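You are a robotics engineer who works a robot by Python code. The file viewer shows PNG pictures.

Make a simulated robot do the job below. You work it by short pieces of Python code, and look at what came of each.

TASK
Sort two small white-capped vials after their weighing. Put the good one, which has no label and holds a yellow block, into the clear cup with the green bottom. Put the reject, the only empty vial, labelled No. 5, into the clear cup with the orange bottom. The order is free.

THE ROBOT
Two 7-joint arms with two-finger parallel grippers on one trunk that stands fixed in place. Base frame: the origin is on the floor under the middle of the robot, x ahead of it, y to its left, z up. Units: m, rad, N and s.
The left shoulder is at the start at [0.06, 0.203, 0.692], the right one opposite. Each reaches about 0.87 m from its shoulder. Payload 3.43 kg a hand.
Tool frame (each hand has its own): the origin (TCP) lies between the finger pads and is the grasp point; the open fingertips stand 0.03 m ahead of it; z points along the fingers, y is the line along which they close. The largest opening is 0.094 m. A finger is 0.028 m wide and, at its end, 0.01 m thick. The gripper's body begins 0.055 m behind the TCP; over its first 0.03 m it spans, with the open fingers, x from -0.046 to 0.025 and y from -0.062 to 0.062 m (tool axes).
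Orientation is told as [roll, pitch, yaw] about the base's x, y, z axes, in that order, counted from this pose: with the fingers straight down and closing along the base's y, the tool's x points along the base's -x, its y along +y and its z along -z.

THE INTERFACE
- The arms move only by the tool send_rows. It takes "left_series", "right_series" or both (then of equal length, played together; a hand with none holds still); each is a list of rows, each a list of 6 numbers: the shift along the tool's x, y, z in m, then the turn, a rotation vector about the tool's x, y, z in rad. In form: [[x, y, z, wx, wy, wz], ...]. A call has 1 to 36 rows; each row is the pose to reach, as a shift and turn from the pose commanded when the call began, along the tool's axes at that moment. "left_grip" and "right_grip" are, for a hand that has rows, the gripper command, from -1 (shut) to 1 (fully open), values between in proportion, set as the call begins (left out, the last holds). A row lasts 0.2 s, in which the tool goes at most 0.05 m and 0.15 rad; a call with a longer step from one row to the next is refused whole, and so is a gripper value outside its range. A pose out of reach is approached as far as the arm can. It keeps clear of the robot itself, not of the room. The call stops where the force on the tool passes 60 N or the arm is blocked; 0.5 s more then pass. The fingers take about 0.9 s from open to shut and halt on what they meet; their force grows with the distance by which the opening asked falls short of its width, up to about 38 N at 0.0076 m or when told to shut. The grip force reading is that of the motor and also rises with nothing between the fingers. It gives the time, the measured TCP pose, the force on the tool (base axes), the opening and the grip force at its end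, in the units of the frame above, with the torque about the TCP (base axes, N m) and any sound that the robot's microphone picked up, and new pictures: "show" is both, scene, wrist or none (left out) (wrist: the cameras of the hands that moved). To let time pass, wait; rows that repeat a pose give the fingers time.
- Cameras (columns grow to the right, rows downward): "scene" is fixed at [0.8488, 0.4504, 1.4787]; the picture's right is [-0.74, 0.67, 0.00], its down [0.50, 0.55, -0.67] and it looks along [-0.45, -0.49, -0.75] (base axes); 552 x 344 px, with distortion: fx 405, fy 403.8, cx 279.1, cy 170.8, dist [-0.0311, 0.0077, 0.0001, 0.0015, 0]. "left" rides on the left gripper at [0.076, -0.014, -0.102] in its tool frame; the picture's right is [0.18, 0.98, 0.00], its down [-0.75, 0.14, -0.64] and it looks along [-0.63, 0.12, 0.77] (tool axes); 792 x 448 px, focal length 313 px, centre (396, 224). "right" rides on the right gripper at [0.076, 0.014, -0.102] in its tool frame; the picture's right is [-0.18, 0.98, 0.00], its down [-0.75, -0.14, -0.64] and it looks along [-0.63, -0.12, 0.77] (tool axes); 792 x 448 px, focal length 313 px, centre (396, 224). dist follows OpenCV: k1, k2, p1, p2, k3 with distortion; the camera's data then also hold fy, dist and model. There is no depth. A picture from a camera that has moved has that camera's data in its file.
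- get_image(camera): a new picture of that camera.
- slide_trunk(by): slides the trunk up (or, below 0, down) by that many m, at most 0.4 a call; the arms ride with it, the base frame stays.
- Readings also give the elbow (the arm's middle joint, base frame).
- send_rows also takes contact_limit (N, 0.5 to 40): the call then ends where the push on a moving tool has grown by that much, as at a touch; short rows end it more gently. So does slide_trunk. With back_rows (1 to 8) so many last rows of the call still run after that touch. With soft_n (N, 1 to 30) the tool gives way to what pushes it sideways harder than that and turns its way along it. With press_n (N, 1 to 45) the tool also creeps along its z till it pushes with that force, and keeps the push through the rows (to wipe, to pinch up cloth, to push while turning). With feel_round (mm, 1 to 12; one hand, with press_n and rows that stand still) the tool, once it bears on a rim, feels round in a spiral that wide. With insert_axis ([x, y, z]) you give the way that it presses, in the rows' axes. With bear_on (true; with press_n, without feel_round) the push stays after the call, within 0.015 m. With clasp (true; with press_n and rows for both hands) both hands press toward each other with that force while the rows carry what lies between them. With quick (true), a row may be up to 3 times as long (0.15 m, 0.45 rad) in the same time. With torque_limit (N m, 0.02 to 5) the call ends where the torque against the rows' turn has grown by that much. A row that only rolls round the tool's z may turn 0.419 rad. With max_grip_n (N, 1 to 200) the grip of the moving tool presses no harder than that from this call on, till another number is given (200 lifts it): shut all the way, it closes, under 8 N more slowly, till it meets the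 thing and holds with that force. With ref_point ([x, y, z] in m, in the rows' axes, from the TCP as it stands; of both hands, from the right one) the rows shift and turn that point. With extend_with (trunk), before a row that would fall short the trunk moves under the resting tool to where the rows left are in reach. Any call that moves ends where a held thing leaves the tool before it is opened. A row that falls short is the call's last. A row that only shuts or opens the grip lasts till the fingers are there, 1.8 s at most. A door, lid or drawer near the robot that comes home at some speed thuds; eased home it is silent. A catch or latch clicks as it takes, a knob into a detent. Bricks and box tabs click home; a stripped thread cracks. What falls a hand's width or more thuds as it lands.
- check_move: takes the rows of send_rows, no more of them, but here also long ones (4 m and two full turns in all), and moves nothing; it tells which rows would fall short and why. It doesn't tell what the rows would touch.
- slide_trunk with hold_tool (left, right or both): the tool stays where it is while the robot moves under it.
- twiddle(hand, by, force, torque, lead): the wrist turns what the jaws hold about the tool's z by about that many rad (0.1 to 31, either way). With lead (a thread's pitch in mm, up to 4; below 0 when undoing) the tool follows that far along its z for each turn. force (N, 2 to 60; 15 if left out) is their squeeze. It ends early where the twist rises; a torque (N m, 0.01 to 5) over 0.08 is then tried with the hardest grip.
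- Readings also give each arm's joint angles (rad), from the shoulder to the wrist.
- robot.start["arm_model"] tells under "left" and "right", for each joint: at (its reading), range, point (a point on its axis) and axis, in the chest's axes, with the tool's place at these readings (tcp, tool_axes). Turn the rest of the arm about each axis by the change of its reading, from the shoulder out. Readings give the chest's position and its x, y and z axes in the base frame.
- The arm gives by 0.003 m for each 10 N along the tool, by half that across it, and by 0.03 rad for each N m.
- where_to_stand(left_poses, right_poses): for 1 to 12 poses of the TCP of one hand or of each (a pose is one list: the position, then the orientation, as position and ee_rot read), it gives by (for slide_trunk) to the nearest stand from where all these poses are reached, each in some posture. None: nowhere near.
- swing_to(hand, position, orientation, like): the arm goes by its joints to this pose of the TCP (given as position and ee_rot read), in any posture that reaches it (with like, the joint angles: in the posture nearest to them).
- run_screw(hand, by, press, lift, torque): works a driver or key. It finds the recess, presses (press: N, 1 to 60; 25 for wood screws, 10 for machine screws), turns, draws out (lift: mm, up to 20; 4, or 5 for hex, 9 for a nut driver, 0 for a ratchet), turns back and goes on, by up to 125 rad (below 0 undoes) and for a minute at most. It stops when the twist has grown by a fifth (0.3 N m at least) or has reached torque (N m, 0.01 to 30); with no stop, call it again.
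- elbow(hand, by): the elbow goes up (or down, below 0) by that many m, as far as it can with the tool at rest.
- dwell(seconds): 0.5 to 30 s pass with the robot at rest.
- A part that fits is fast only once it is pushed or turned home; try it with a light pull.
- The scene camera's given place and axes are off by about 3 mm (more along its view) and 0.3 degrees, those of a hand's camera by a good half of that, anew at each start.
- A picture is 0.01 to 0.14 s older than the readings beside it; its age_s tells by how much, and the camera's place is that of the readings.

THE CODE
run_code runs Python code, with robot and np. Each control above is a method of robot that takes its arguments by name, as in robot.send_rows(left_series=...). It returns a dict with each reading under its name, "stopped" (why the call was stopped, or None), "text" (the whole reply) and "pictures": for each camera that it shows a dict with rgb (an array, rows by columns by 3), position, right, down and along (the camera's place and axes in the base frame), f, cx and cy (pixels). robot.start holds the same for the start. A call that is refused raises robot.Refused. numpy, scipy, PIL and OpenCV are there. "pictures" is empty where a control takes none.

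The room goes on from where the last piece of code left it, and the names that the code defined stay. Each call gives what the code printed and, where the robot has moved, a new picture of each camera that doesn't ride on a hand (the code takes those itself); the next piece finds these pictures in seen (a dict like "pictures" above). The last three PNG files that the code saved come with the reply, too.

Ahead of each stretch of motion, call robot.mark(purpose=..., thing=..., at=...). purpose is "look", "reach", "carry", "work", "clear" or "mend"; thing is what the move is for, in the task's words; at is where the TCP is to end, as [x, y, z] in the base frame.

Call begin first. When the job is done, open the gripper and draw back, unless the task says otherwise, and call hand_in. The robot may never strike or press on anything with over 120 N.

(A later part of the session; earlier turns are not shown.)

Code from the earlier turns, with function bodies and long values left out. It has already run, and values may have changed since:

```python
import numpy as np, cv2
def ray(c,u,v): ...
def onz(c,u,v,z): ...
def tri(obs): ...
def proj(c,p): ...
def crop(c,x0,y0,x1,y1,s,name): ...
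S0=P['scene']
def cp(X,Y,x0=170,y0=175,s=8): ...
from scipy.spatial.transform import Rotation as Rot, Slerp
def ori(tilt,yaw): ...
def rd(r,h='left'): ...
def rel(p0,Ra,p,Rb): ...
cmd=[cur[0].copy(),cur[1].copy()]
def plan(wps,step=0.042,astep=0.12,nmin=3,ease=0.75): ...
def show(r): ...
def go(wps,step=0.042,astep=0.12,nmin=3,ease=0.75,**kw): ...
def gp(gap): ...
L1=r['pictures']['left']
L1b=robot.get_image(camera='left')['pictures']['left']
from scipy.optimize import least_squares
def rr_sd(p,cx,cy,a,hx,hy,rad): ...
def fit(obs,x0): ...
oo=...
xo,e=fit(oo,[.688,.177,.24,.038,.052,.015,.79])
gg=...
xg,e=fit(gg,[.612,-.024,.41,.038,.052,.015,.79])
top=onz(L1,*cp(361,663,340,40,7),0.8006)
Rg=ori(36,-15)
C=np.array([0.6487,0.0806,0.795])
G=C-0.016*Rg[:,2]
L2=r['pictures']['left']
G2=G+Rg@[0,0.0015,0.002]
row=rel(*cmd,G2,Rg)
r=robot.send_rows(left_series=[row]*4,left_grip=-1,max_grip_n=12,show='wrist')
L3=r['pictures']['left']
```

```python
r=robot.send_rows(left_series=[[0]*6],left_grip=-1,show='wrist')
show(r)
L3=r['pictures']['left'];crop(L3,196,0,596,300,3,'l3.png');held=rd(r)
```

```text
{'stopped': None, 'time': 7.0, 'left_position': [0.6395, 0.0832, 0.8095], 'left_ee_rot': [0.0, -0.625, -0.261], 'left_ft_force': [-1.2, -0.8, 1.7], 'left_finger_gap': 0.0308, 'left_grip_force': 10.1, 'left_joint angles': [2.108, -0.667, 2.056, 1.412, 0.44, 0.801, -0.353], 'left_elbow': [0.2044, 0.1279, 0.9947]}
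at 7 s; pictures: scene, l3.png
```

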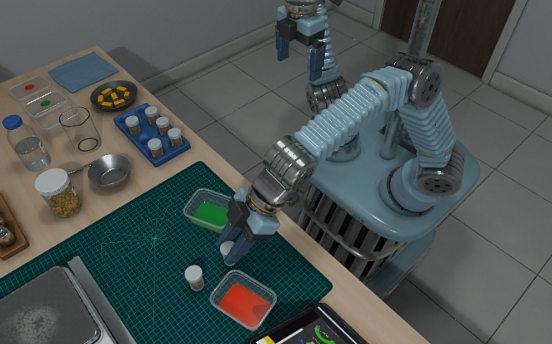

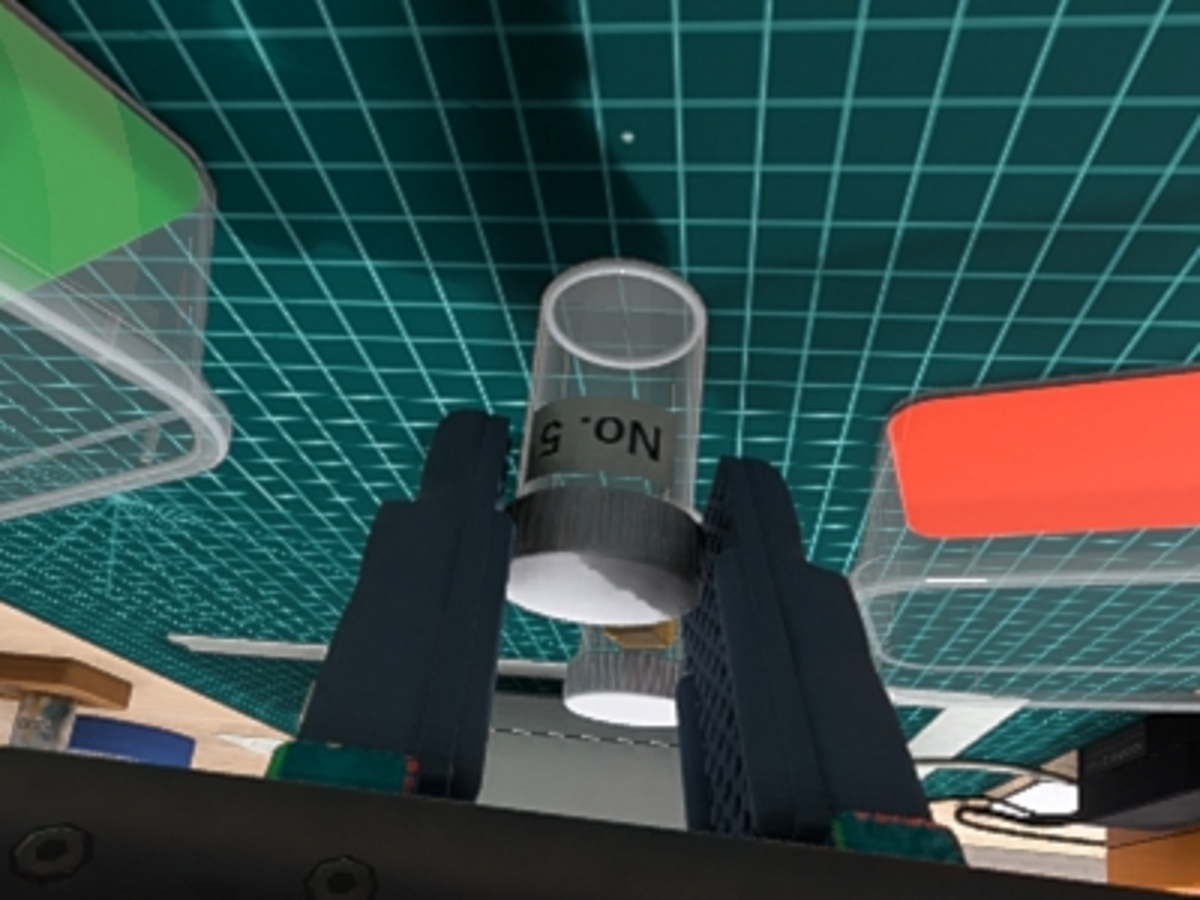

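```python
Ro=ori(36,8);T=np.array([0.687,0.175,0.7975])-0.017*Ro[:,2];print(T)
robot.mark(purpose='carry',thing='the reject vial No. 5, into the cup with the orange bottom',at=list(map(float,T)))
p=cmd[0]
wps=[((p[0],p[1],0.845),ori(36,-14)),((0.645,0.102,0.874),ori(36,-10)),((0.669,0.155,0.874),ori(36,4)),((T[0],T[1],0.850),Ro),((T[0],T[1],T[2]+0.008),Ro)]
r=go(wps,step=0.028,show='both')
L4=r['pictures']['left'];crop(L4,146,0,646,330,3,'l4.png');crop(r['pictures']['scene'],170,215,310,344,7,'s4.png')
```

```text
[0.6771049  0.17360933 0.81125329]
11 rows
time: 9.7
left_position: [0.6753, 0.1732, 0.8226]
left_ee_rot: [0.008, -0.627, 0.134]
left_ft_force: [-0.4, 0.6, -1.0]
left_torque: [0.0, 0.03, 0.02]
left_finger_gap: 0.0308
left_grip_force: 10.1
left_joint angles: [2.21, -0.799, 1.878, 1.243, 0.443, 0.894, -0.066]
left_elbow: [0.2375, 0.1096, 0.9681]
right_position: [0.2957, -0.1015, 0.9818]
right_ee_rot: [-0.002, 0.002, 0.001]
right_ft_force: [0.1, 0.3, -0.1]
right_torque: [-0.03, -0.02, -0.01]
right_finger_gap: 0.0942
right_grip_force: 0.0
right_joint angles: [-1.117, 0.037, -0.278, 1.365, -0.244, 1.995, 0.764]
right_elbow: [0.0888, -0.2833, 1.0236]
left joints allow a turn about the tool's z of: [2.967, -3.316]
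trunk travel left (down, up): [-0.247, 0.003]
chest position: [0.0002, 0.0009, 0.6898]
chest axes: [[1.0, 0.0, -0.0021], [0.0, 1.0, 0.0003], [0.0021, -0.0003, 1.0]]
at 10 s; pictures: scene, l4.png, s4.png
```

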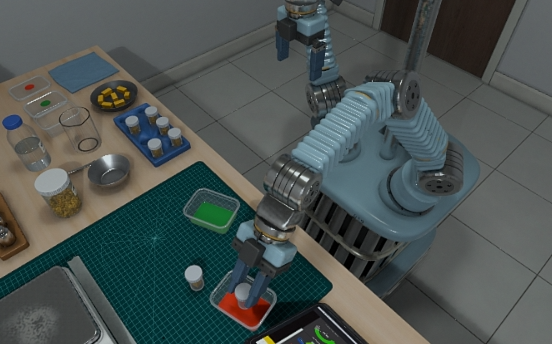

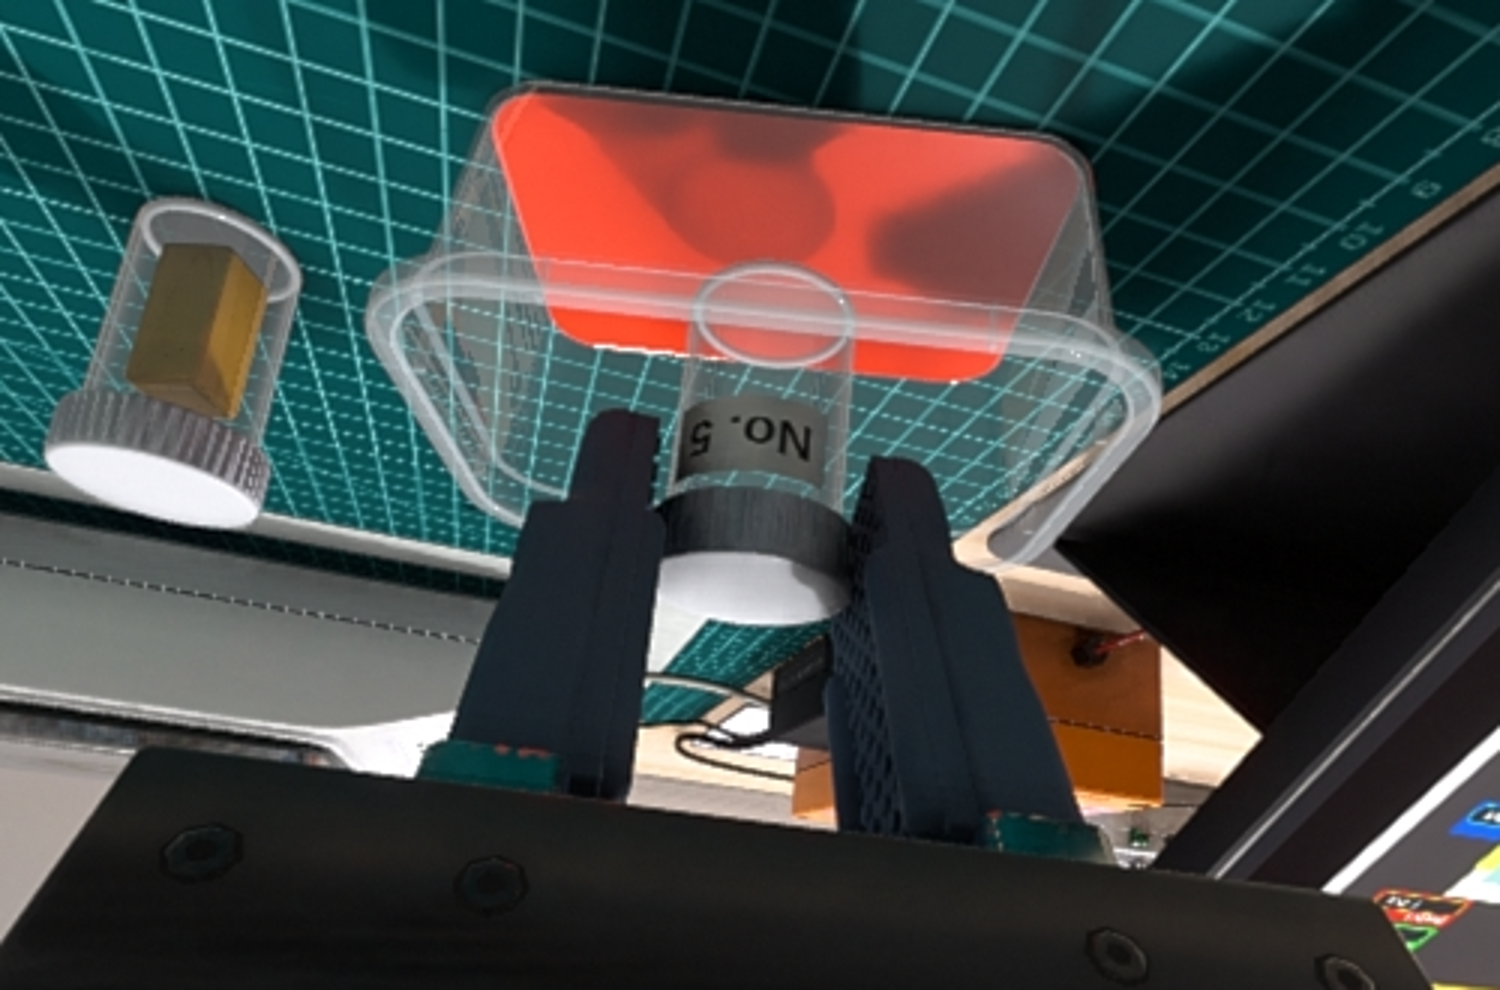

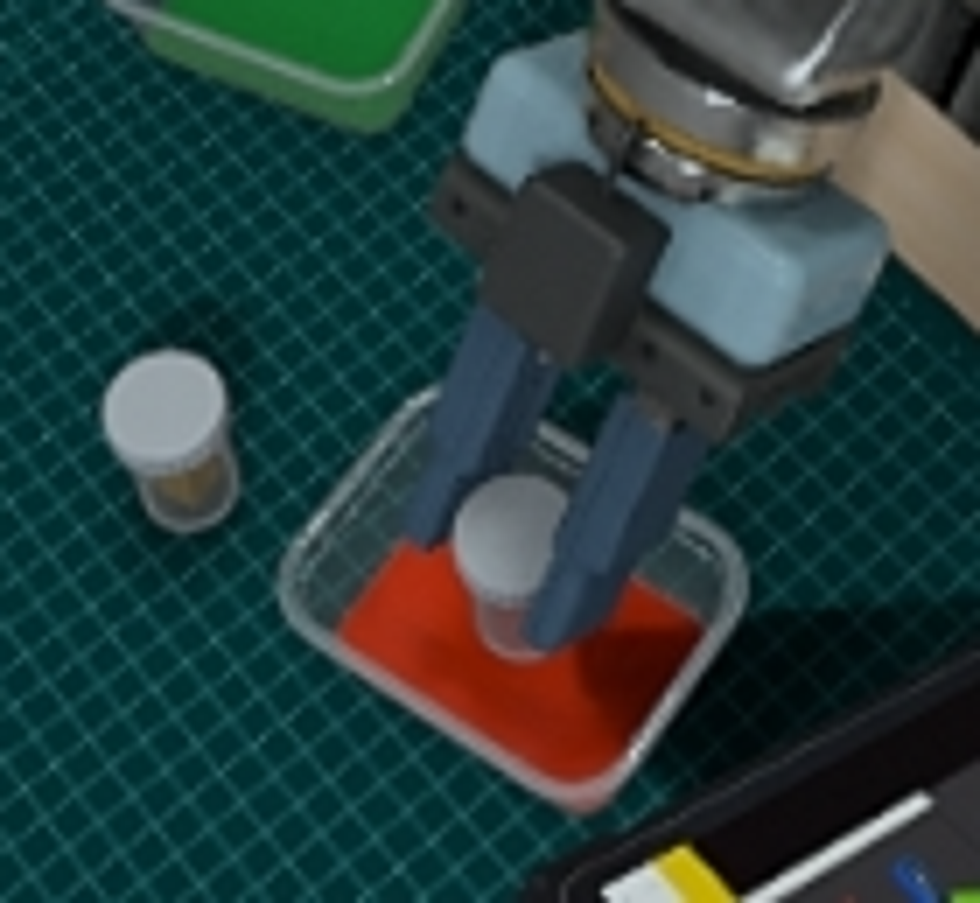

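```python
r=go([((T[0]+0.001,T[1],0.8075),Ro)],step=0.003,ease=0.0,contact_limit=3,show='wrist')
L5=r['pictures']['left'];crop(L5,146,0,646,330,3,'l5.png')
```

```text
4 rows
time: 10.9
left_position: [0.6766, 0.1725, 0.8102]
left_ee_rot: [0.004, -0.63, 0.134]
left_ft_force: [0.5, -0.3, 2.8]
left_torque: [0.02, -0.02, -0.03]
left_finger_gap: 0.0308
left_grip_force: 9.8
left_joint angles: [2.213, -0.806, 1.885, 1.269, 0.452, 0.862, -0.073]
left_elbow: [0.2431, 0.1078, 0.9691]
right_position: [0.2956, -0.1015, 0.9818]
right_ee_rot: [-0.002, 0.002, 0.001]
right_ft_force: [0.0, 0.4, 1.0]
right_torque: [0.01, -0.02, 0.03]
right_finger_gap: 0.0942
right_grip_force: 0.1
right_joint angles: [-1.117, 0.037, -0.278, 1.365, -0.244, 1.995, 0.764]
right_elbow: [0.0888, -0.2833, 1.0236]
left joints allow a turn about the tool's z of: [2.967, -3.316]
trunk travel left (down, up): [-0.247, 0.003]
chest position: [0.0002, 0.0009, 0.6899]
chest axes: [[1.0, 0.0, -0.002], [0.0, 1.0, 0.0004], [0.002, -0.0004, 1.0]]
at 11 s; pictures: scene, l5.png
```

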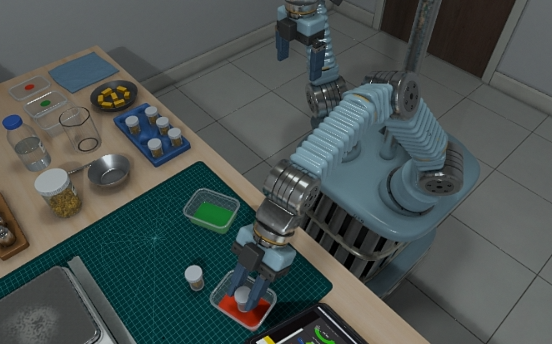

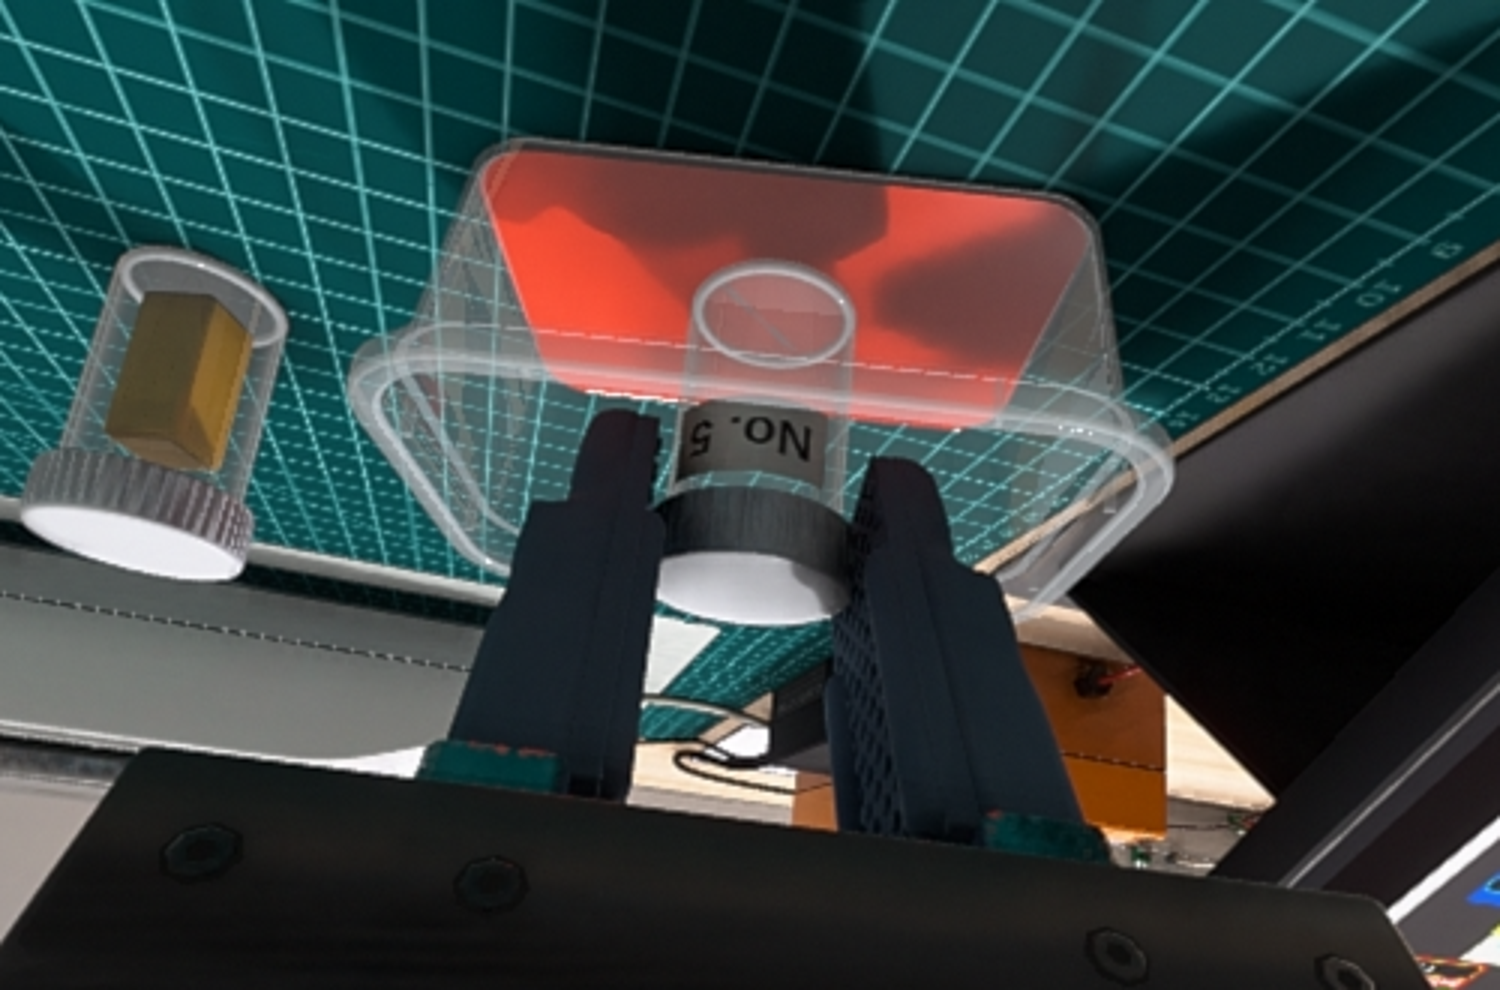

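```python
robot.mark(purpose='clear',thing='the reject vial No. 5',at=[0.665,0.172,0.852])
r=robot.send_rows(left_series=[[0]*6],left_grip=gp(0.050),show='wrist');show(r)
L6=r['pictures']['left'];crop(L6,146,0,646,330,3,'l6.png')
print(tri([(L1,*cp(441,1013,340,40,7)),(L4,*cp(153,484,146,0,3)),(L5,*cp(132,542,146,0,3)),(L2,*cp(640,703,196,0,3)),(S0,*cp(188,783))]))
```

```text
{'stopped': None, 'time': 11.5, 'left_position': [0.6765, 0.1722, 0.809], 'left_ee_rot': [0.007, -0.629, 0.135], 'left_ft_force': [0.0, -0.5, -0.7], 'left_finger_gap': 0.0499, 'left_grip_force': 0.1, 'left_joint angles': [2.21, -0.806, 1.885, 1.276, 0.452, 0.857, -0.073], 'left_elbow': [0.2416, 0.1083, 0.9726]}
(array([0.72815732, 0.08039254, 0.80026834]), [0.0007, 0.0003, 0.0011, 0.0002, 0.0012])
at 12 s; pictures: scene, l6.png
```

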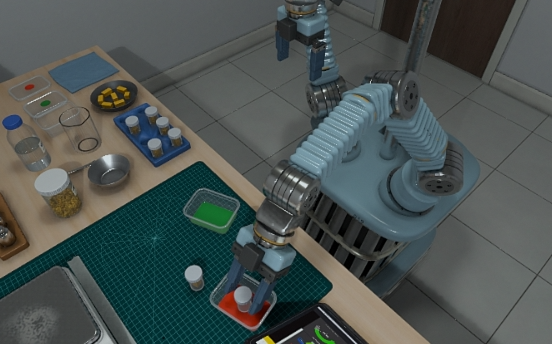

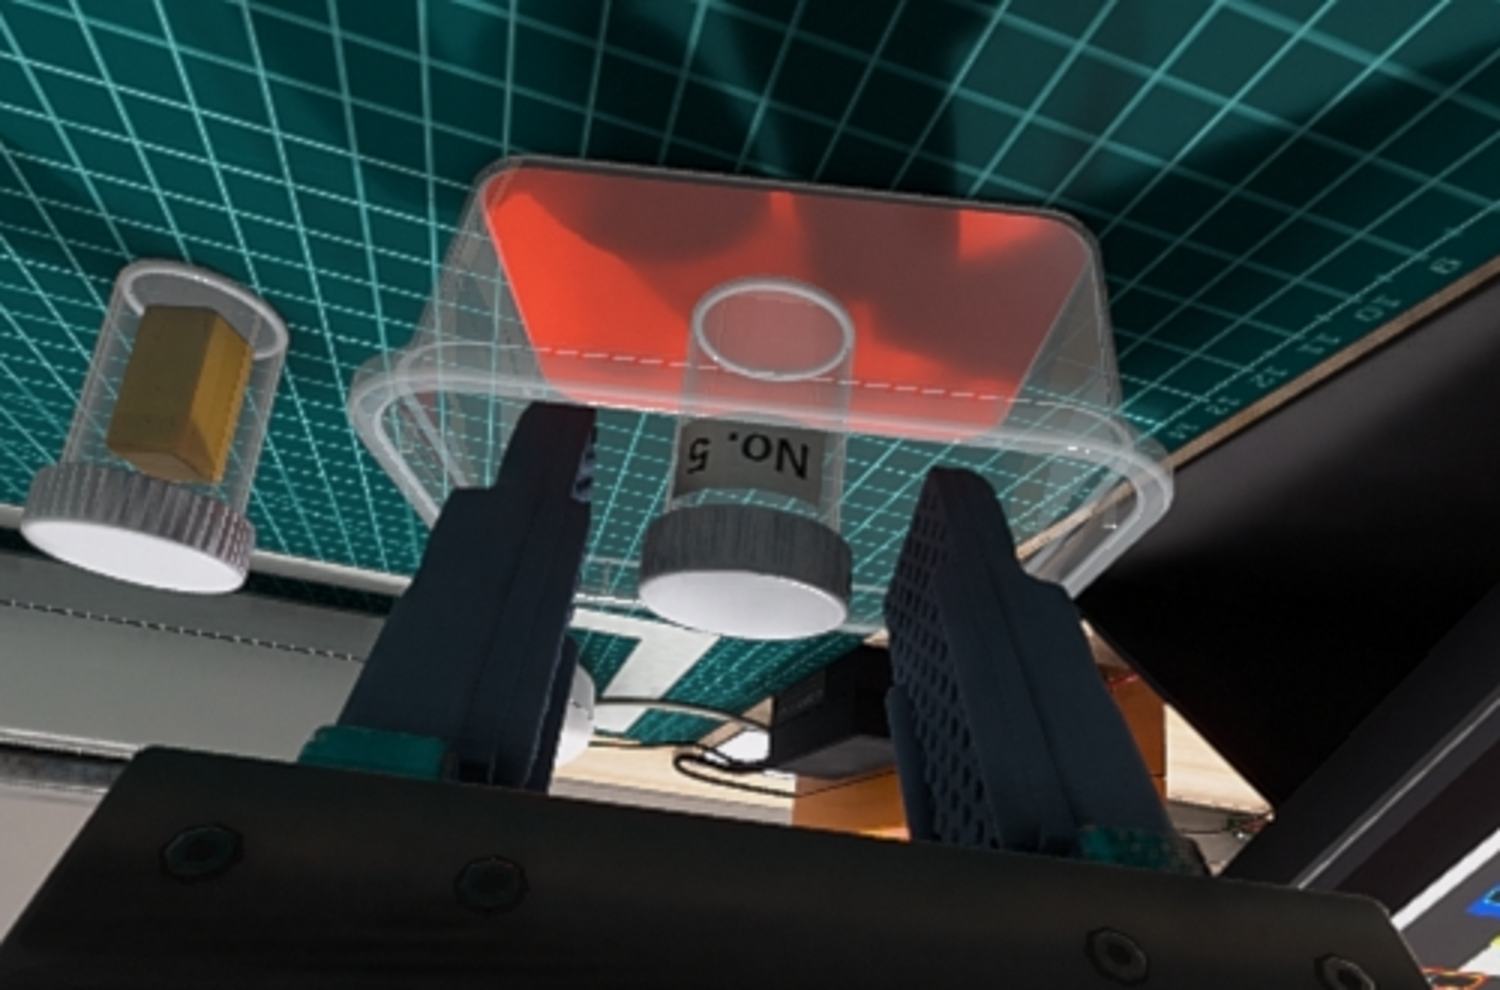

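```python
Rg=ori(36,3);C=np.array([0.7288,0.0806,0.7945]);G=C-0.015*Rg[:,2];print(G)
a=G-0.028*Rg[:,2]
wps=[((0.672,0.1725,0.840),ori(36,8)),((0.674,0.155,0.859),ori(36,7)),((0.689,0.097,0.856),ori(36,4)),((a[0]+0.002,a[1],a[2]+0.003),Rg),(G,Rg)]
print(robot.check_move(left_series=plan(wps,step=0.025))['text'])
robot.mark(purpose='reach',thing='the good vial with the yellow block',at=list(map(float,G)))
r=go(wps,step=0.025,show='both')
L7=r['pictures']['left'];crop(L7,146,0,646,330,3,'l7.png')
p,Rr=rd(r);print('cap in tool',Rr.T@(C-p))
```

```text
[0.7199953  0.08013857 0.80663525]
left hand would fall short: row 11 (row 11: joint 1 at its end (1 is at the shoulder); short by 0.003 m and 0.0 rad; another posture of the arm reaches the last pose; with extend_with the robot looks for a place from which the rows are in reach)
11 rows
time: 14.0
left_position: [0.7145, 0.0752, 0.816]
left_ee_rot: [0.002, -0.629, 0.054]
left_ft_force: [-0.1, -0.5, 0.3]
left_torque: [0.01, 0.02, 0.02]
left_finger_gap: 0.0499
left_grip_force: 0.0
left_joint angles: [2.257, -1.159, 1.555, 0.934, 0.963, 1.15, -0.133]
left_elbow: [0.2888, 0.0449, 0.8988]
left hand out of reach, approached as far as the arm can: row 11 (row 11: joint 1 at its end (1 is at the shoulder); short by 0.008 m and 0.0 rad)
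right_position: [0.2956, -0.1019, 0.9817]
right_ee_rot: [-0.002, 0.002, 0.001]
right_ft_force: [0.4, -0.3, 0.4]
right_torque: [0.0, 0.02, 0.02]
right_finger_gap: 0.0942
right_grip_force: 0.0
right_joint angles: [-1.117, 0.035, -0.278, 1.365, -0.244, 1.995, 0.766]
right_elbow: [0.0888, -0.2833, 1.0236]
left joints allow a turn about the tool's z of: [2.793, -3.142]
trunk travel left (down, up): [-0.247, 0.003]
chest position: [0.0004, 0.0006, 0.69]
chest axes: [[1.0, 0.0, -0.0022], [0.0, 1.0, 0.0007], [0.0022, -0.0007, 1.0]]
cap in tool [0.0008672  0.00456838 0.02596686]
at 14 s; pictures: scene, l7.png
```

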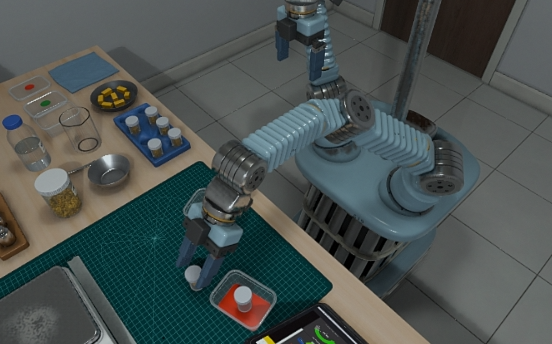

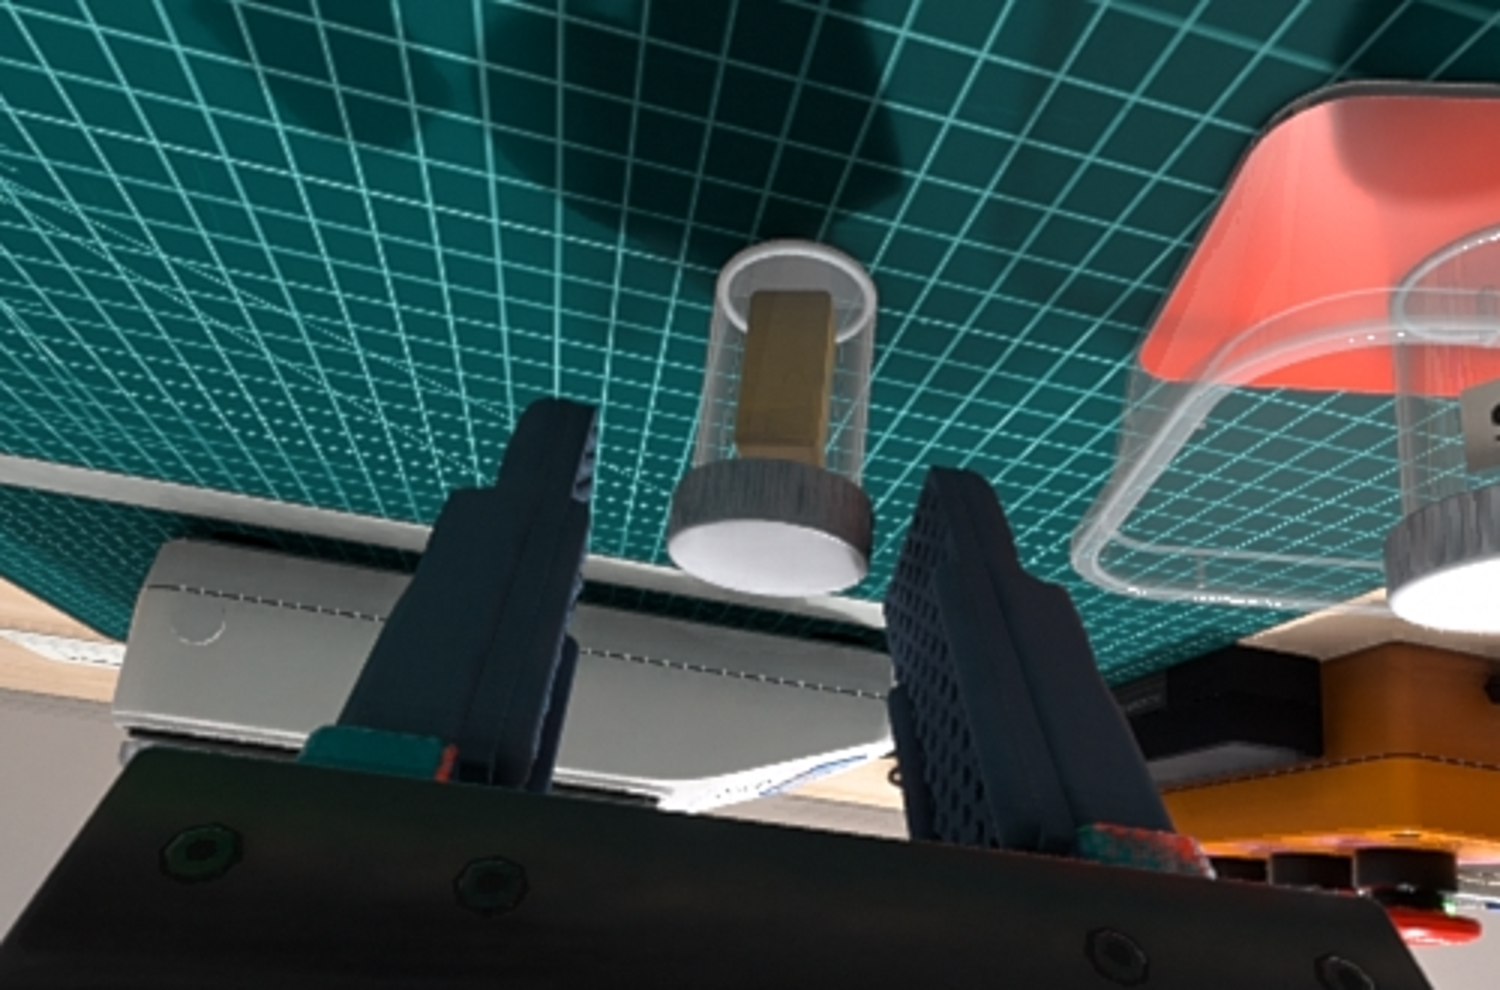

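```python
cmd[0],cmd[1]=rd(r)
Rn=ori(36,15);Tg=np.array([0.611,-0.0245,0.7965])-0.016*Rn[:,2]
for yaw in (3,-3,-8):
    Rg=ori(36,yaw);G=C-0.016*Rg[:,2]
    rows=plan([(G,Rg)],step=0.005)
    print(yaw,len(rows),robot.check_move(left_series=rows)['text'])
    rows2=plan([(G,Rg),((0.708,0.075,0.84),Rg),((0.67,0.04,0.874),ori(36,yaw+3)),((0.62,-0.01,0.874),ori(36,12)),((Tg[0],Tg[1],0.85),Rn),(Tg,Rn)],step=0.028)
    print('  ',len(rows2),robot.check_move(left_series=rows2)['text'])
am=robot.start['arm_model']['left']
def fk(q):
    Tm=np.eye(4);pts=[]
    for i in range(7):
        ax=np.array(am['axis'][i]);pt=np.array(am['point'][i]);pts.append((Tm@np.r_[pt,1])[:3])
        A=np.eye(4);A[:3,:3]=Rot.from_rotvec(ax/np.linalg.norm(ax)*(q[i]-am['at'][i])).as_matrix();A[:3,3]=pt-A[:3,:3]@pt
        Tm=Tm@A
    off=np.array([0.0016,0,0.689])
    return (Tm@np.r_[am['tcp'],1])[:3]+off,Tm[:3,:3]@np.array(am['tool_axes']).T,np.array(pts)+off
q=np.array(r['left_joint angles']);print(fk(q)[0],fk(q)[2][3])
Rg=ori(36,3);G=C-0.016*Rg[:,2]
for q2 in (-1.2,-1.1,-1.0,-0.9,-0.8,-0.7,-0.6,-0.5,-0.4):
    def res(x):
        qq=np.insert(x,1,q2);p,Rm,_=fk(qq);return np.r_[p-G,0.2*Rot.from_matrix(Rm@Rg.T).as_rotvec()]
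    s=least_squares(res,np.delete(q,1));qq=np.insert(s.x,1,q2);print(qq.round(3),fk(qq)[2][3].round(3),round(s.cost,8))
```

```text
3 3 left hand would fall short: row 2, 3 (row 2: joint 1 at its end (1 is at the shoulder); short by 0.005 m and 0.0 rad; another posture of the arm reaches the last pose; with extend_with the robot looks for a place from which the rows are in reach)
   13 left hand would fall short: row 1, 2, 3, 7 (row 1: joint 1 at its end (1 is at the shoulder); short by 0.007 m and 0.0 rad; another posture of the arm reaches the last pose; with extend_with the robot looks for a place from which the rows are in reach)
-3 4 left hand would fall short: row 2, 3, 4 (row 2: joint 1 at its end (1 is at the shoulder); short by 0.003 m and 0.017 rad; another posture of the arm reaches the last pose; with extend_with the robot looks for a place from which the rows are in reach)
   14 left hand would fall short: row 1, 2, 3, 8 (row 1: joint 1 at its end (1 is at the shoulder); short by 0.004 m and 0.017 rad; another posture of the arm reaches the last pose; with extend_with the robot looks for a place from which the rows are in reach)
-8 4 left hand would fall short: row 2, 3, 4 (row 2: joint 1 at its end (1 is at the shoulder); short by 0.004 m and 0.052 rad; another posture of the arm reaches the last pose; with extend_with the robot looks for a place from which the rows are in reach)
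   17 left hand would fall short: row 2, 3, 4, 5, 10 (row 2: joint 1 at its end (1 is at the shoulder); short by 0.005 m and 0.052 rad; another posture of the arm reaches the last pose; with extend_with the robot looks for a place from which the rows are in reach)
[0.71424632 0.07584322 0.81699871] [0.28786398 0.04332896 0.89535692]
[ 2.274 -1.2    1.498  0.938  1.049  1.166 -0.165] [0.295 0.04  0.885] 0.0
[ 2.278 -1.1    1.707  0.938  0.815  1.079 -0.094] [0.288 0.057 0.905] 0.0
[ 2.307 -1.     1.936  0.938  0.554  1.009  0.006] [0.284 0.078 0.922] 0.0
[ 2.375 -0.9    2.213  0.938  0.246  0.96   0.142] [0.284 0.106 0.935] 0.0
[ 2.526 -0.8    2.627  0.938 -0.178  0.955  0.341] [0.29  0.145 0.942] 0.0
[ 2.76  -0.7    3.142  1.047 -0.652  0.949  0.576] [0.292 0.198 0.947] 5.215e-05
[ 2.769 -0.6    3.142  1.227 -0.692  0.817  0.634] [0.269 0.216 0.965] 0.00048408
[ 2.78  -0.5    3.142  1.39  -0.734  0.697  0.685] [0.244 0.235 0.981] 0.00153351
[ 2.791 -0.4    3.142  1.538 -0.774  0.595  0.729] [0.217 0.252 0.994] 0.00339058
at 14 s; pictures: scene
```

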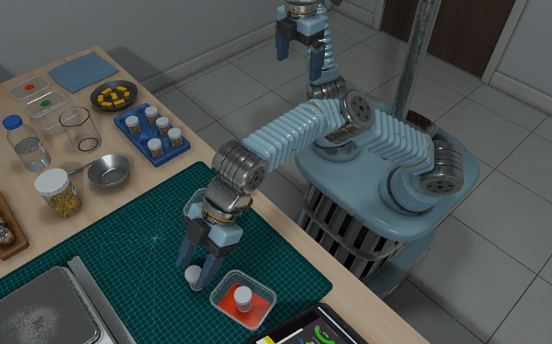

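```python
def minq1(G,Rg,dz=0,q0=q):
    out=[]
    for q2 in (-1.25,-1.15,-1.05,-.95):
        def res(x):
            qq=np.insert(x,1,q2);p,Rm,_=fk(qq);return np.r_[p+[0,0,dz]-G,0.2*Rot.from_matrix(Rm@Rg.T).as_rotvec()]
        s=least_squares(res,np.delete(q0,1));qq=np.insert(s.x,1,q2)
        if s.cost<1e-8: out.append(qq)
    return min(out,key=lambda a:a[0]).round(3) if out else None
for dz in (0,-0.015,-0.03):
  for tilt in (28,32,36,40):
    for yaw in (-8,3,12):
        Rg=ori(tilt,yaw);G=C-0.016*Rg[:,2];print(dz,tilt,yaw,minq1(G,Rg,dz))
for dz in (0,-0.015,-0.03):
  for tilt in (28,32,36):
    Rn=ori(tilt,12);print('green',dz,tilt,minq1(np.array([0.611,-0.0245,0.7965])-0.016*Rn[:,2],Rn,dz))
```

```text
0 28 -8 [ 2.459 -1.15   1.616  0.65   1.026  1.382 -0.244]
0 28 3 [ 2.454 -1.15   1.675  0.608  0.875  1.369  0.003]
0 28 12 [ 2.485 -1.15   1.766  0.516  0.717  1.395  0.229]
0 32 -8 [ 2.363 -1.15   1.576  0.831  1.07   1.268 -0.333]
0 32 3 [ 2.35  -1.15   1.624  0.797  0.908  1.239 -0.074]
0 32 12 [ 2.365 -1.15   1.686  0.73   0.757  1.251  0.157]
0 36 -8 [ 2.292 -1.15   1.554  0.969  1.114  1.164 -0.409]
0 36 3 [ 2.273 -1.15   1.601  0.938  0.934  1.121 -0.133]
0 36 12 [ 2.281 -1.15   1.656  0.877  0.767  1.124  0.114]
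0 40 -8 [ 2.233 -1.15   1.542  1.086  1.167  1.066 -0.482]
0 40 3 [ 2.21  -1.15   1.588  1.055  0.964  1.007 -0.186]
0 40 12 [ 2.214 -1.15   1.642  0.997  0.772  1.004  0.082]
-0.015 28 -8 [ 2.508 -1.15   1.578  0.535  1.067  1.446 -0.2  ]
-0.015 28 3 [ 2.512 -1.15   1.651  0.475  0.906  1.442  0.047]
-0.015 28 12 [ 2.601 -1.15   1.864  0.276  0.651  1.504  0.314]
-0.015 32 -8 [ 2.391 -1.15   1.538  0.756  1.097  1.322 -0.304]
-0.015 32 3 [ 2.38  -1.15   1.59   0.717  0.935  1.297 -0.051]
-0.015 32 12 [ 2.4   -1.15   1.658  0.638  0.782  1.314  0.177]
-0.015 36 -8 [ 2.311 -1.15   1.519  0.909  1.131  1.213 -0.384]
-0.015 36 3 [ 2.294 -1.15   1.567  0.876  0.953  1.173 -0.115]
-0.015 36 12 [ 2.304 -1.15   1.624  0.809  0.788  1.18   0.125]
-0.015 40 -8 [ 2.247 -1.15   1.508  1.034  1.175  1.112 -0.457]
-0.015 40 3 [ 2.225 -1.15   1.556  1.002  0.975  1.057 -0.17 ]
-0.015 40 12 [ 2.23  -1.15   1.61   0.94   0.789  1.056  0.09 ]
-0.03 28 -8 [ 2.61  -1.15   1.523  0.323  1.149  1.534 -0.111]
-0.03 28 3 None
-0.03 28 12 None
-0.03 32 -8 [ 2.429 -1.15   1.494  0.665  1.135  1.38  -0.269]
-0.03 32 3 [ 2.421 -1.15   1.55   0.618  0.971  1.361 -0.02 ]
-0.03 32 12 [ 2.453 -1.15   1.629  0.516  0.815  1.388  0.21 ]
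-0.03 36 -8 [ 2.336 -1.15   1.48   0.841  1.155  1.265 -0.356]
-0.03 36 3 [ 2.32  -1.15   1.531  0.804  0.977  1.229 -0.094]
-0.03 36 12 [ 2.334 -1.15   1.591  0.729  0.815  1.24   0.141]
-0.03 40 -8 [ 2.265 -1.15   1.473  0.977  1.188  1.16  -0.431]
-0.03 40 3 [ 2.244 -1.15   1.522  0.943  0.991  1.109 -0.152]
-0.03 40 12 [ 2.251 -1.15   1.578  0.877  0.81   1.11   0.1  ]
green 0 28 [ 1.915 -1.15   1.607  1.14   0.709  1.25   0.232]
green 0 32 [ 1.861 -1.15   1.602  1.222  0.69   1.147  0.229]
green 0 36 [ 1.81  -1.15   1.601  1.298  0.669  1.044  0.233]
green -0.015 28 [ 1.931 -1.15   1.578  1.086  0.723  1.301  0.234]
green -0.015 32 [ 1.873 -1.15   1.573  1.172  0.702  1.196  0.229]
green -0.015 36 [ 1.821 -1.15   1.572  1.252  0.68   1.092  0.231]
green -0.03 28 [ 1.95  -1.15   1.549  1.026  0.741  1.354  0.238]
green -0.03 32 [ 1.889 -1.15   1.544  1.118  0.716  1.247  0.231]
green -0.03 36 [ 1.834 -1.15   1.544  1.202  0.692  1.141  0.23 ]
at 14 s; pictures: none, as the robot has not moved
```

```python
Rg=ori(41,3);G=C-0.016*Rg[:,2]
Rn=ori(41,15);Tg=np.array([0.611,-0.0245,0.7955])-0.016*Rn[:,2]
t1=robot.check_move(left_series=plan([(G,Rg)],step=0.006,astep=0.04))['text'];print(t1)
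print(robot.check_move(left_series=plan([(G,Rg),((0.708,0.075,0.84),Rg),((0.67,0.04,0.872),ori(41,6)),((0.62,-0.01,0.872),ori(41,12)),((Tg[0],Tg[1],0.85),Rn),(Tg,Rn)],step=0.028))['text'])
if 'every row' in t1:
    robot.mark(purpose='reach',thing='the good vial with the yellow block',at=list(map(float,G)))
    r=go([(G,Rg)],step=0.006,astep=0.04,show='wrist')
    L8=r['pictures']['left'];crop(L8,146,0,646,330,3,'l8.png')
    p,Rr=rd(r);print('cap in tool',Rr.T@(C-p))
```

```text
every row is in reach
left hand would fall short: row 7 (row 7: the arm would meet the other arm; short by 0.019 m and 0.017 rad; another posture of the arm reaches the last pose; with extend_with the robot looks for a place from which the rows are in reach)
3 rows
time: 14.9
left_position: [0.719, 0.0836, 0.8069]
left_ee_rot: [0.004, -0.718, 0.04]
left_ft_force: [0.7, 0.6, 0.4]
left_torque: [0.01, 0.0, -0.02]
left_finger_gap: 0.0499
left_grip_force: 0.0
left_joint angles: [2.19, -1.154, 1.566, 1.098, 1.002, 0.981, -0.232]
left_elbow: [0.2701, 0.0325, 0.9027]
right_position: [0.2956, -0.1019, 0.9818]
right_ee_rot: [-0.002, 0.002, 0.001]
right_ft_force: [0.7, 0.3, -1.2]
right_torque: [0.01, 0.01, 0.01]
right_finger_gap: 0.0942
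right_grip_force: 0.2
right_joint angles: [-1.117, 0.037, -0.278, 1.365, -0.244, 1.995, 0.766]
right_elbow: [0.0888, -0.2833, 1.0236]
left joints allow a turn about the tool's z of: [2.967, -3.316]
trunk travel left (down, up): [-0.247, 0.003]
chest position: [0.0003, 0.0006, 0.69]
chest axes: [[1.0, 0.0, -0.0021], [0.0, 1.0, 0.0007], [0.0021, -0.0007, 1.0]]
cap in tool [ 0.00087336 -0.00345228  0.01568818]
at 15 s; pictures: scene, l8.png
```

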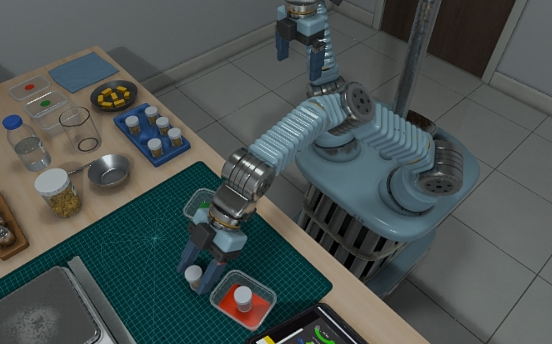

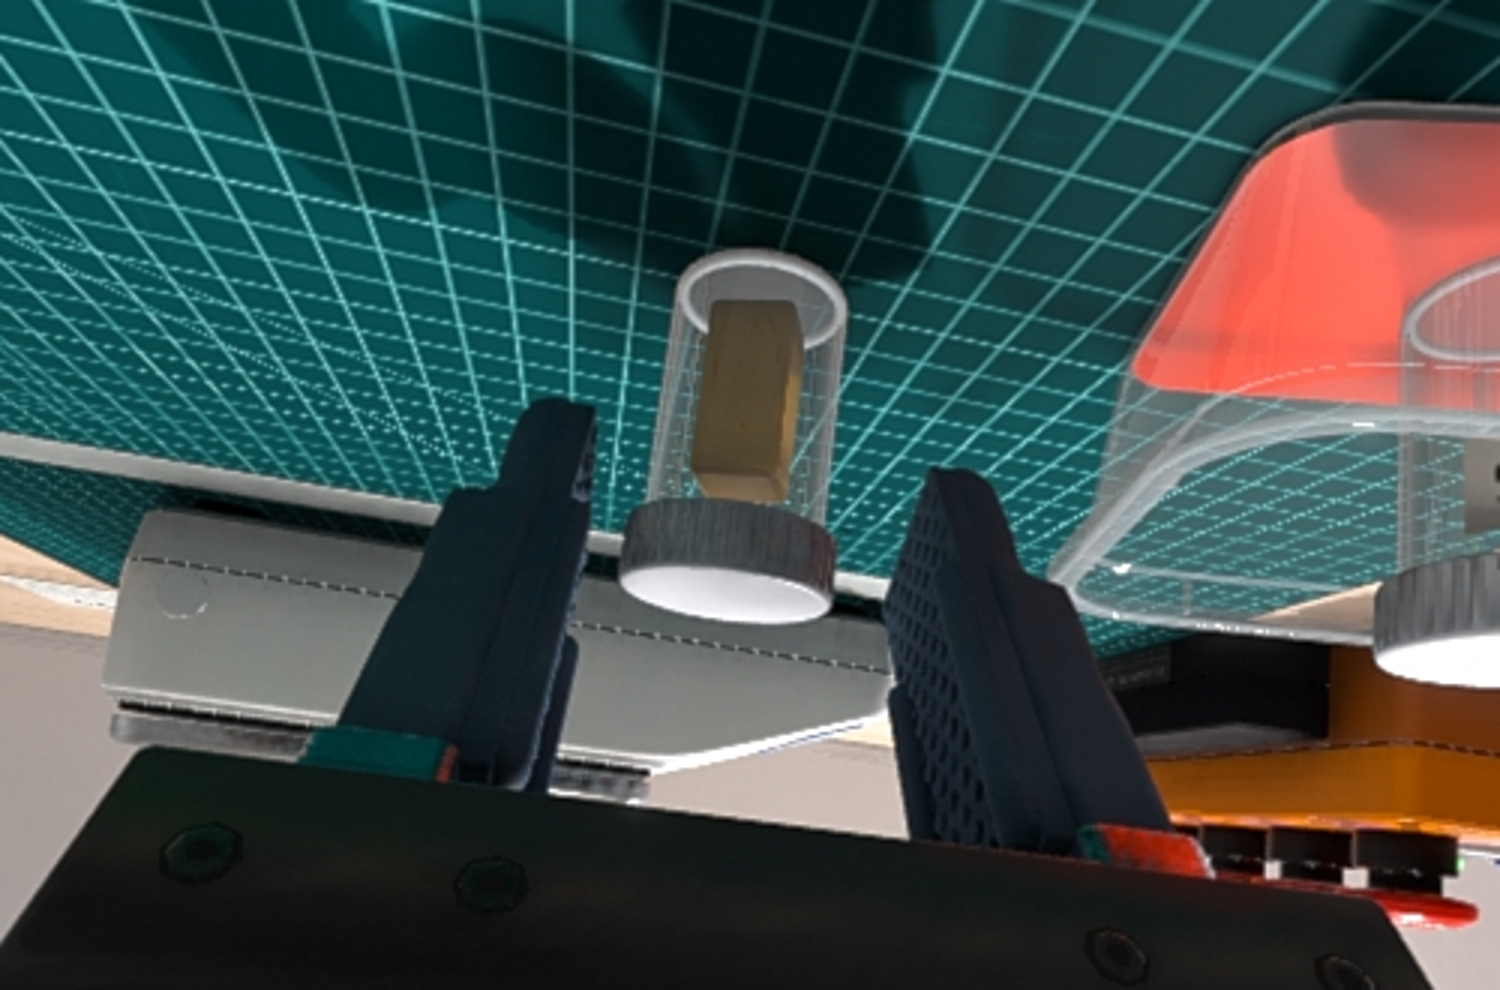

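```python
cmd[0]=np.array([0.719,0.0832,0.8066]);cmd[1]=Rg
G2=cmd[0]+Rg@[0,-0.0025,0]
row=rel(*cmd,G2,Rg)
r=robot.send_rows(left_series=[row]*7,left_grip=-1,max_grip_n=12,show='wrist');cmd[0]=G2
show(r)
L9=r['pictures']['left'];crop(L9,146,0,646,330,3,'l9.png');held=rd(r)
```

```text
{'stopped': None, 'time': 16.7, 'left_position': [0.7189, 0.0816, 0.8063], 'left_ee_rot': [0.002, -0.717, 0.048], 'left_ft_force': [1.0, -0.1, 2.2], 'left_finger_gap': 0.031, 'left_grip_force': 10.5, 'left_joint angles': [2.19, -1.159, 1.564, 1.093, 1.0, 0.983, -0.218], 'left_elbow': [0.2718, 0.0299, 0.9027]}
at 17 s; pictures: scene, l9.png
```

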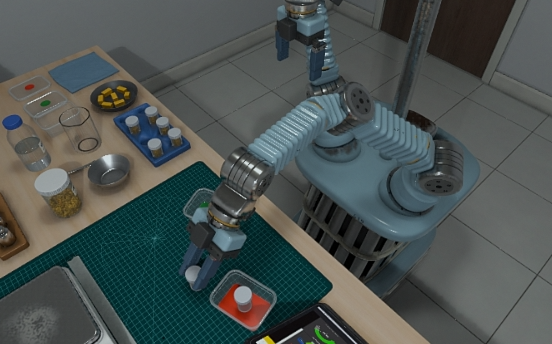

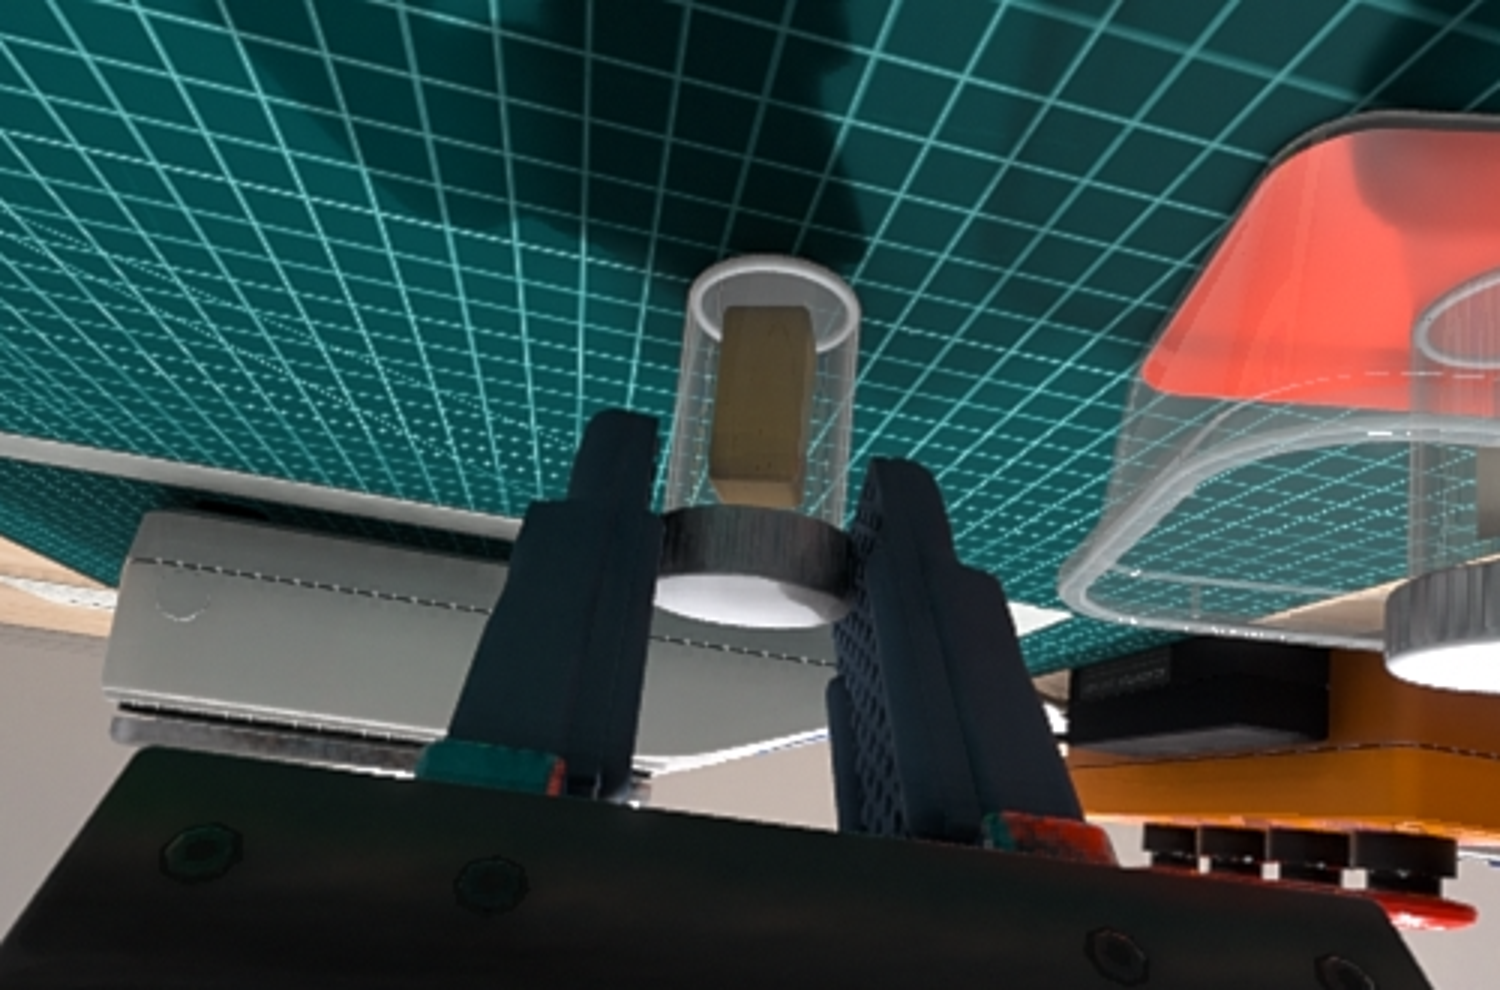

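```python
pr,Rr_=rd(r,'right')
def carry(yaw,x=0.611,y=-0.0245):
    Rn=ori(41,yaw);Tg=np.array([x,y,0.7955])-0.0155*Rn[:,2]
    return [((0.709,0.076,0.838),Rg),((0.668,0.042,0.869),ori(41,3+(yaw-3)*.4)),((0.617,-0.012,0.869),ori(41,3+(yaw-3)*.9)),((Tg[0],Tg[1],0.846),Rn),((Tg[0],Tg[1],Tg[2]+0.006),Rn)],Tg,Rn
for yaw in (15,8,0):
    w,Tg,Rn=carry(yaw);rows=plan(w,step=0.028);n=len(rows)
    print(yaw,n,robot.check_move(left_series=rows)['text'])
    for d in ([0,-0.08,0],[0,-0.14,0]):
        t=np.clip(np.arange(1,n+1)/6,0,1);u=3*t*t-2*t**3
        rr=[rel(pr,Rr_,pr+np.array(d)*k,Rr_) for k in u]
        print('   ',d,robot.check_move(left_series=rows,right_series=rr)['text'])
```

```text
15 13 left hand would fall short: row 9, 10, 11, 12, 13 (row 9: the arm would meet the other arm; short by 0.019 m and 0.017 rad; another posture of the arm reaches the last pose; with extend_with the robot looks for a place from which the rows are in reach)
    [0, -0.08, 0] every row is in reach
    [0, -0.14, 0] every row is in reach
8 13 left hand would fall short: row 9 (row 9: the arm would meet the other arm; short by 0.022 m and 0.017 rad; another posture of the arm reaches the last pose; with extend_with the robot looks for a place from which the rows are in reach)
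    [0, -0.08, 0] every row is in reach
    [0, -0.14, 0] every row is in reach
0 13 every row is in reach
    [0, -0.08, 0] every row is in reach
    [0, -0.14, 0] every row is in reach
at 17 s; pictures: scene
```

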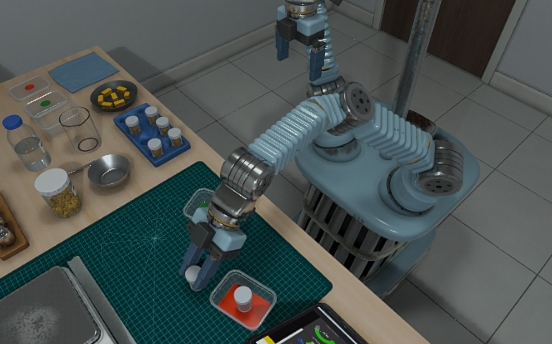

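```python
w,Tg,Rn=carry(15);rows=plan(w,step=0.028);n=len(rows)
t=np.clip(np.arange(1,n+1)/7,0,1);u=3*t*t-2*t**3
rr=[rel(pr,Rr_,pr+np.array([0,-0.11,0])*k,Rr_) for k in u]
t1=robot.check_move(left_series=rows,right_series=rr)['text'];print(t1)
if 'every row' in t1:
    robot.mark(purpose='carry',thing='the good vial, into the cup with the green bottom',at=list(map(float,Tg)))
    r=go(w,step=0.028,right_series=rr,show='both')
    L10=r['pictures']['left'];crop(L10,146,0,646,330,3,'l10.png');crop(r['pictures']['scene'],160,150,300,280,7,'s10.png')
print(Tg)
```

```text
every row is in reach
13 rows
time: 20.0
left_position: [0.5994, -0.0274, 0.8115]
left_ee_rot: [-0.002, -0.714, 0.256]
left_ft_force: [-0.1, -0.8, 0.1]
left_torque: [0.01, -0.01, -0.01]
left_finger_gap: 0.031
left_grip_force: 10.6
left_joint angles: [1.756, -1.246, 1.482, 1.367, 0.773, 1.0, 0.22]
left_elbow: [0.1533, -0.0526, 0.9063]
right_position: [0.2948, -0.2116, 0.9801]
right_ee_rot: [-0.002, 0.002, 0.001]
right_ft_force: [0.3, 0.7, 0.1]
right_torque: [0.04, 0.03, -0.03]
right_finger_gap: 0.0942
right_grip_force: 0.1
right_joint angles: [-0.113, -0.152, 0.403, 1.429, -0.272, 2.012, 0.41]
right_elbow: [0.0403, -0.3097, 1.023]
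left joints allow a turn about the tool's z of: [4.014, -2.793]
right joints allow a turn about the tool's z of: [3.491, -3.316]
trunk travel left (down, up): [-0.247, 0.003]
chest position: [0.0013, -0.0008, 0.6908]
chest axes: [[1.0, 0.0, -0.0017], [0.0, 1.0, 0.0014], [0.0017, -0.0014, 1.0]]
[ 0.60117758 -0.02713191  0.807198  ]
at 20 s; pictures: scene, l10.png, s10.png
```

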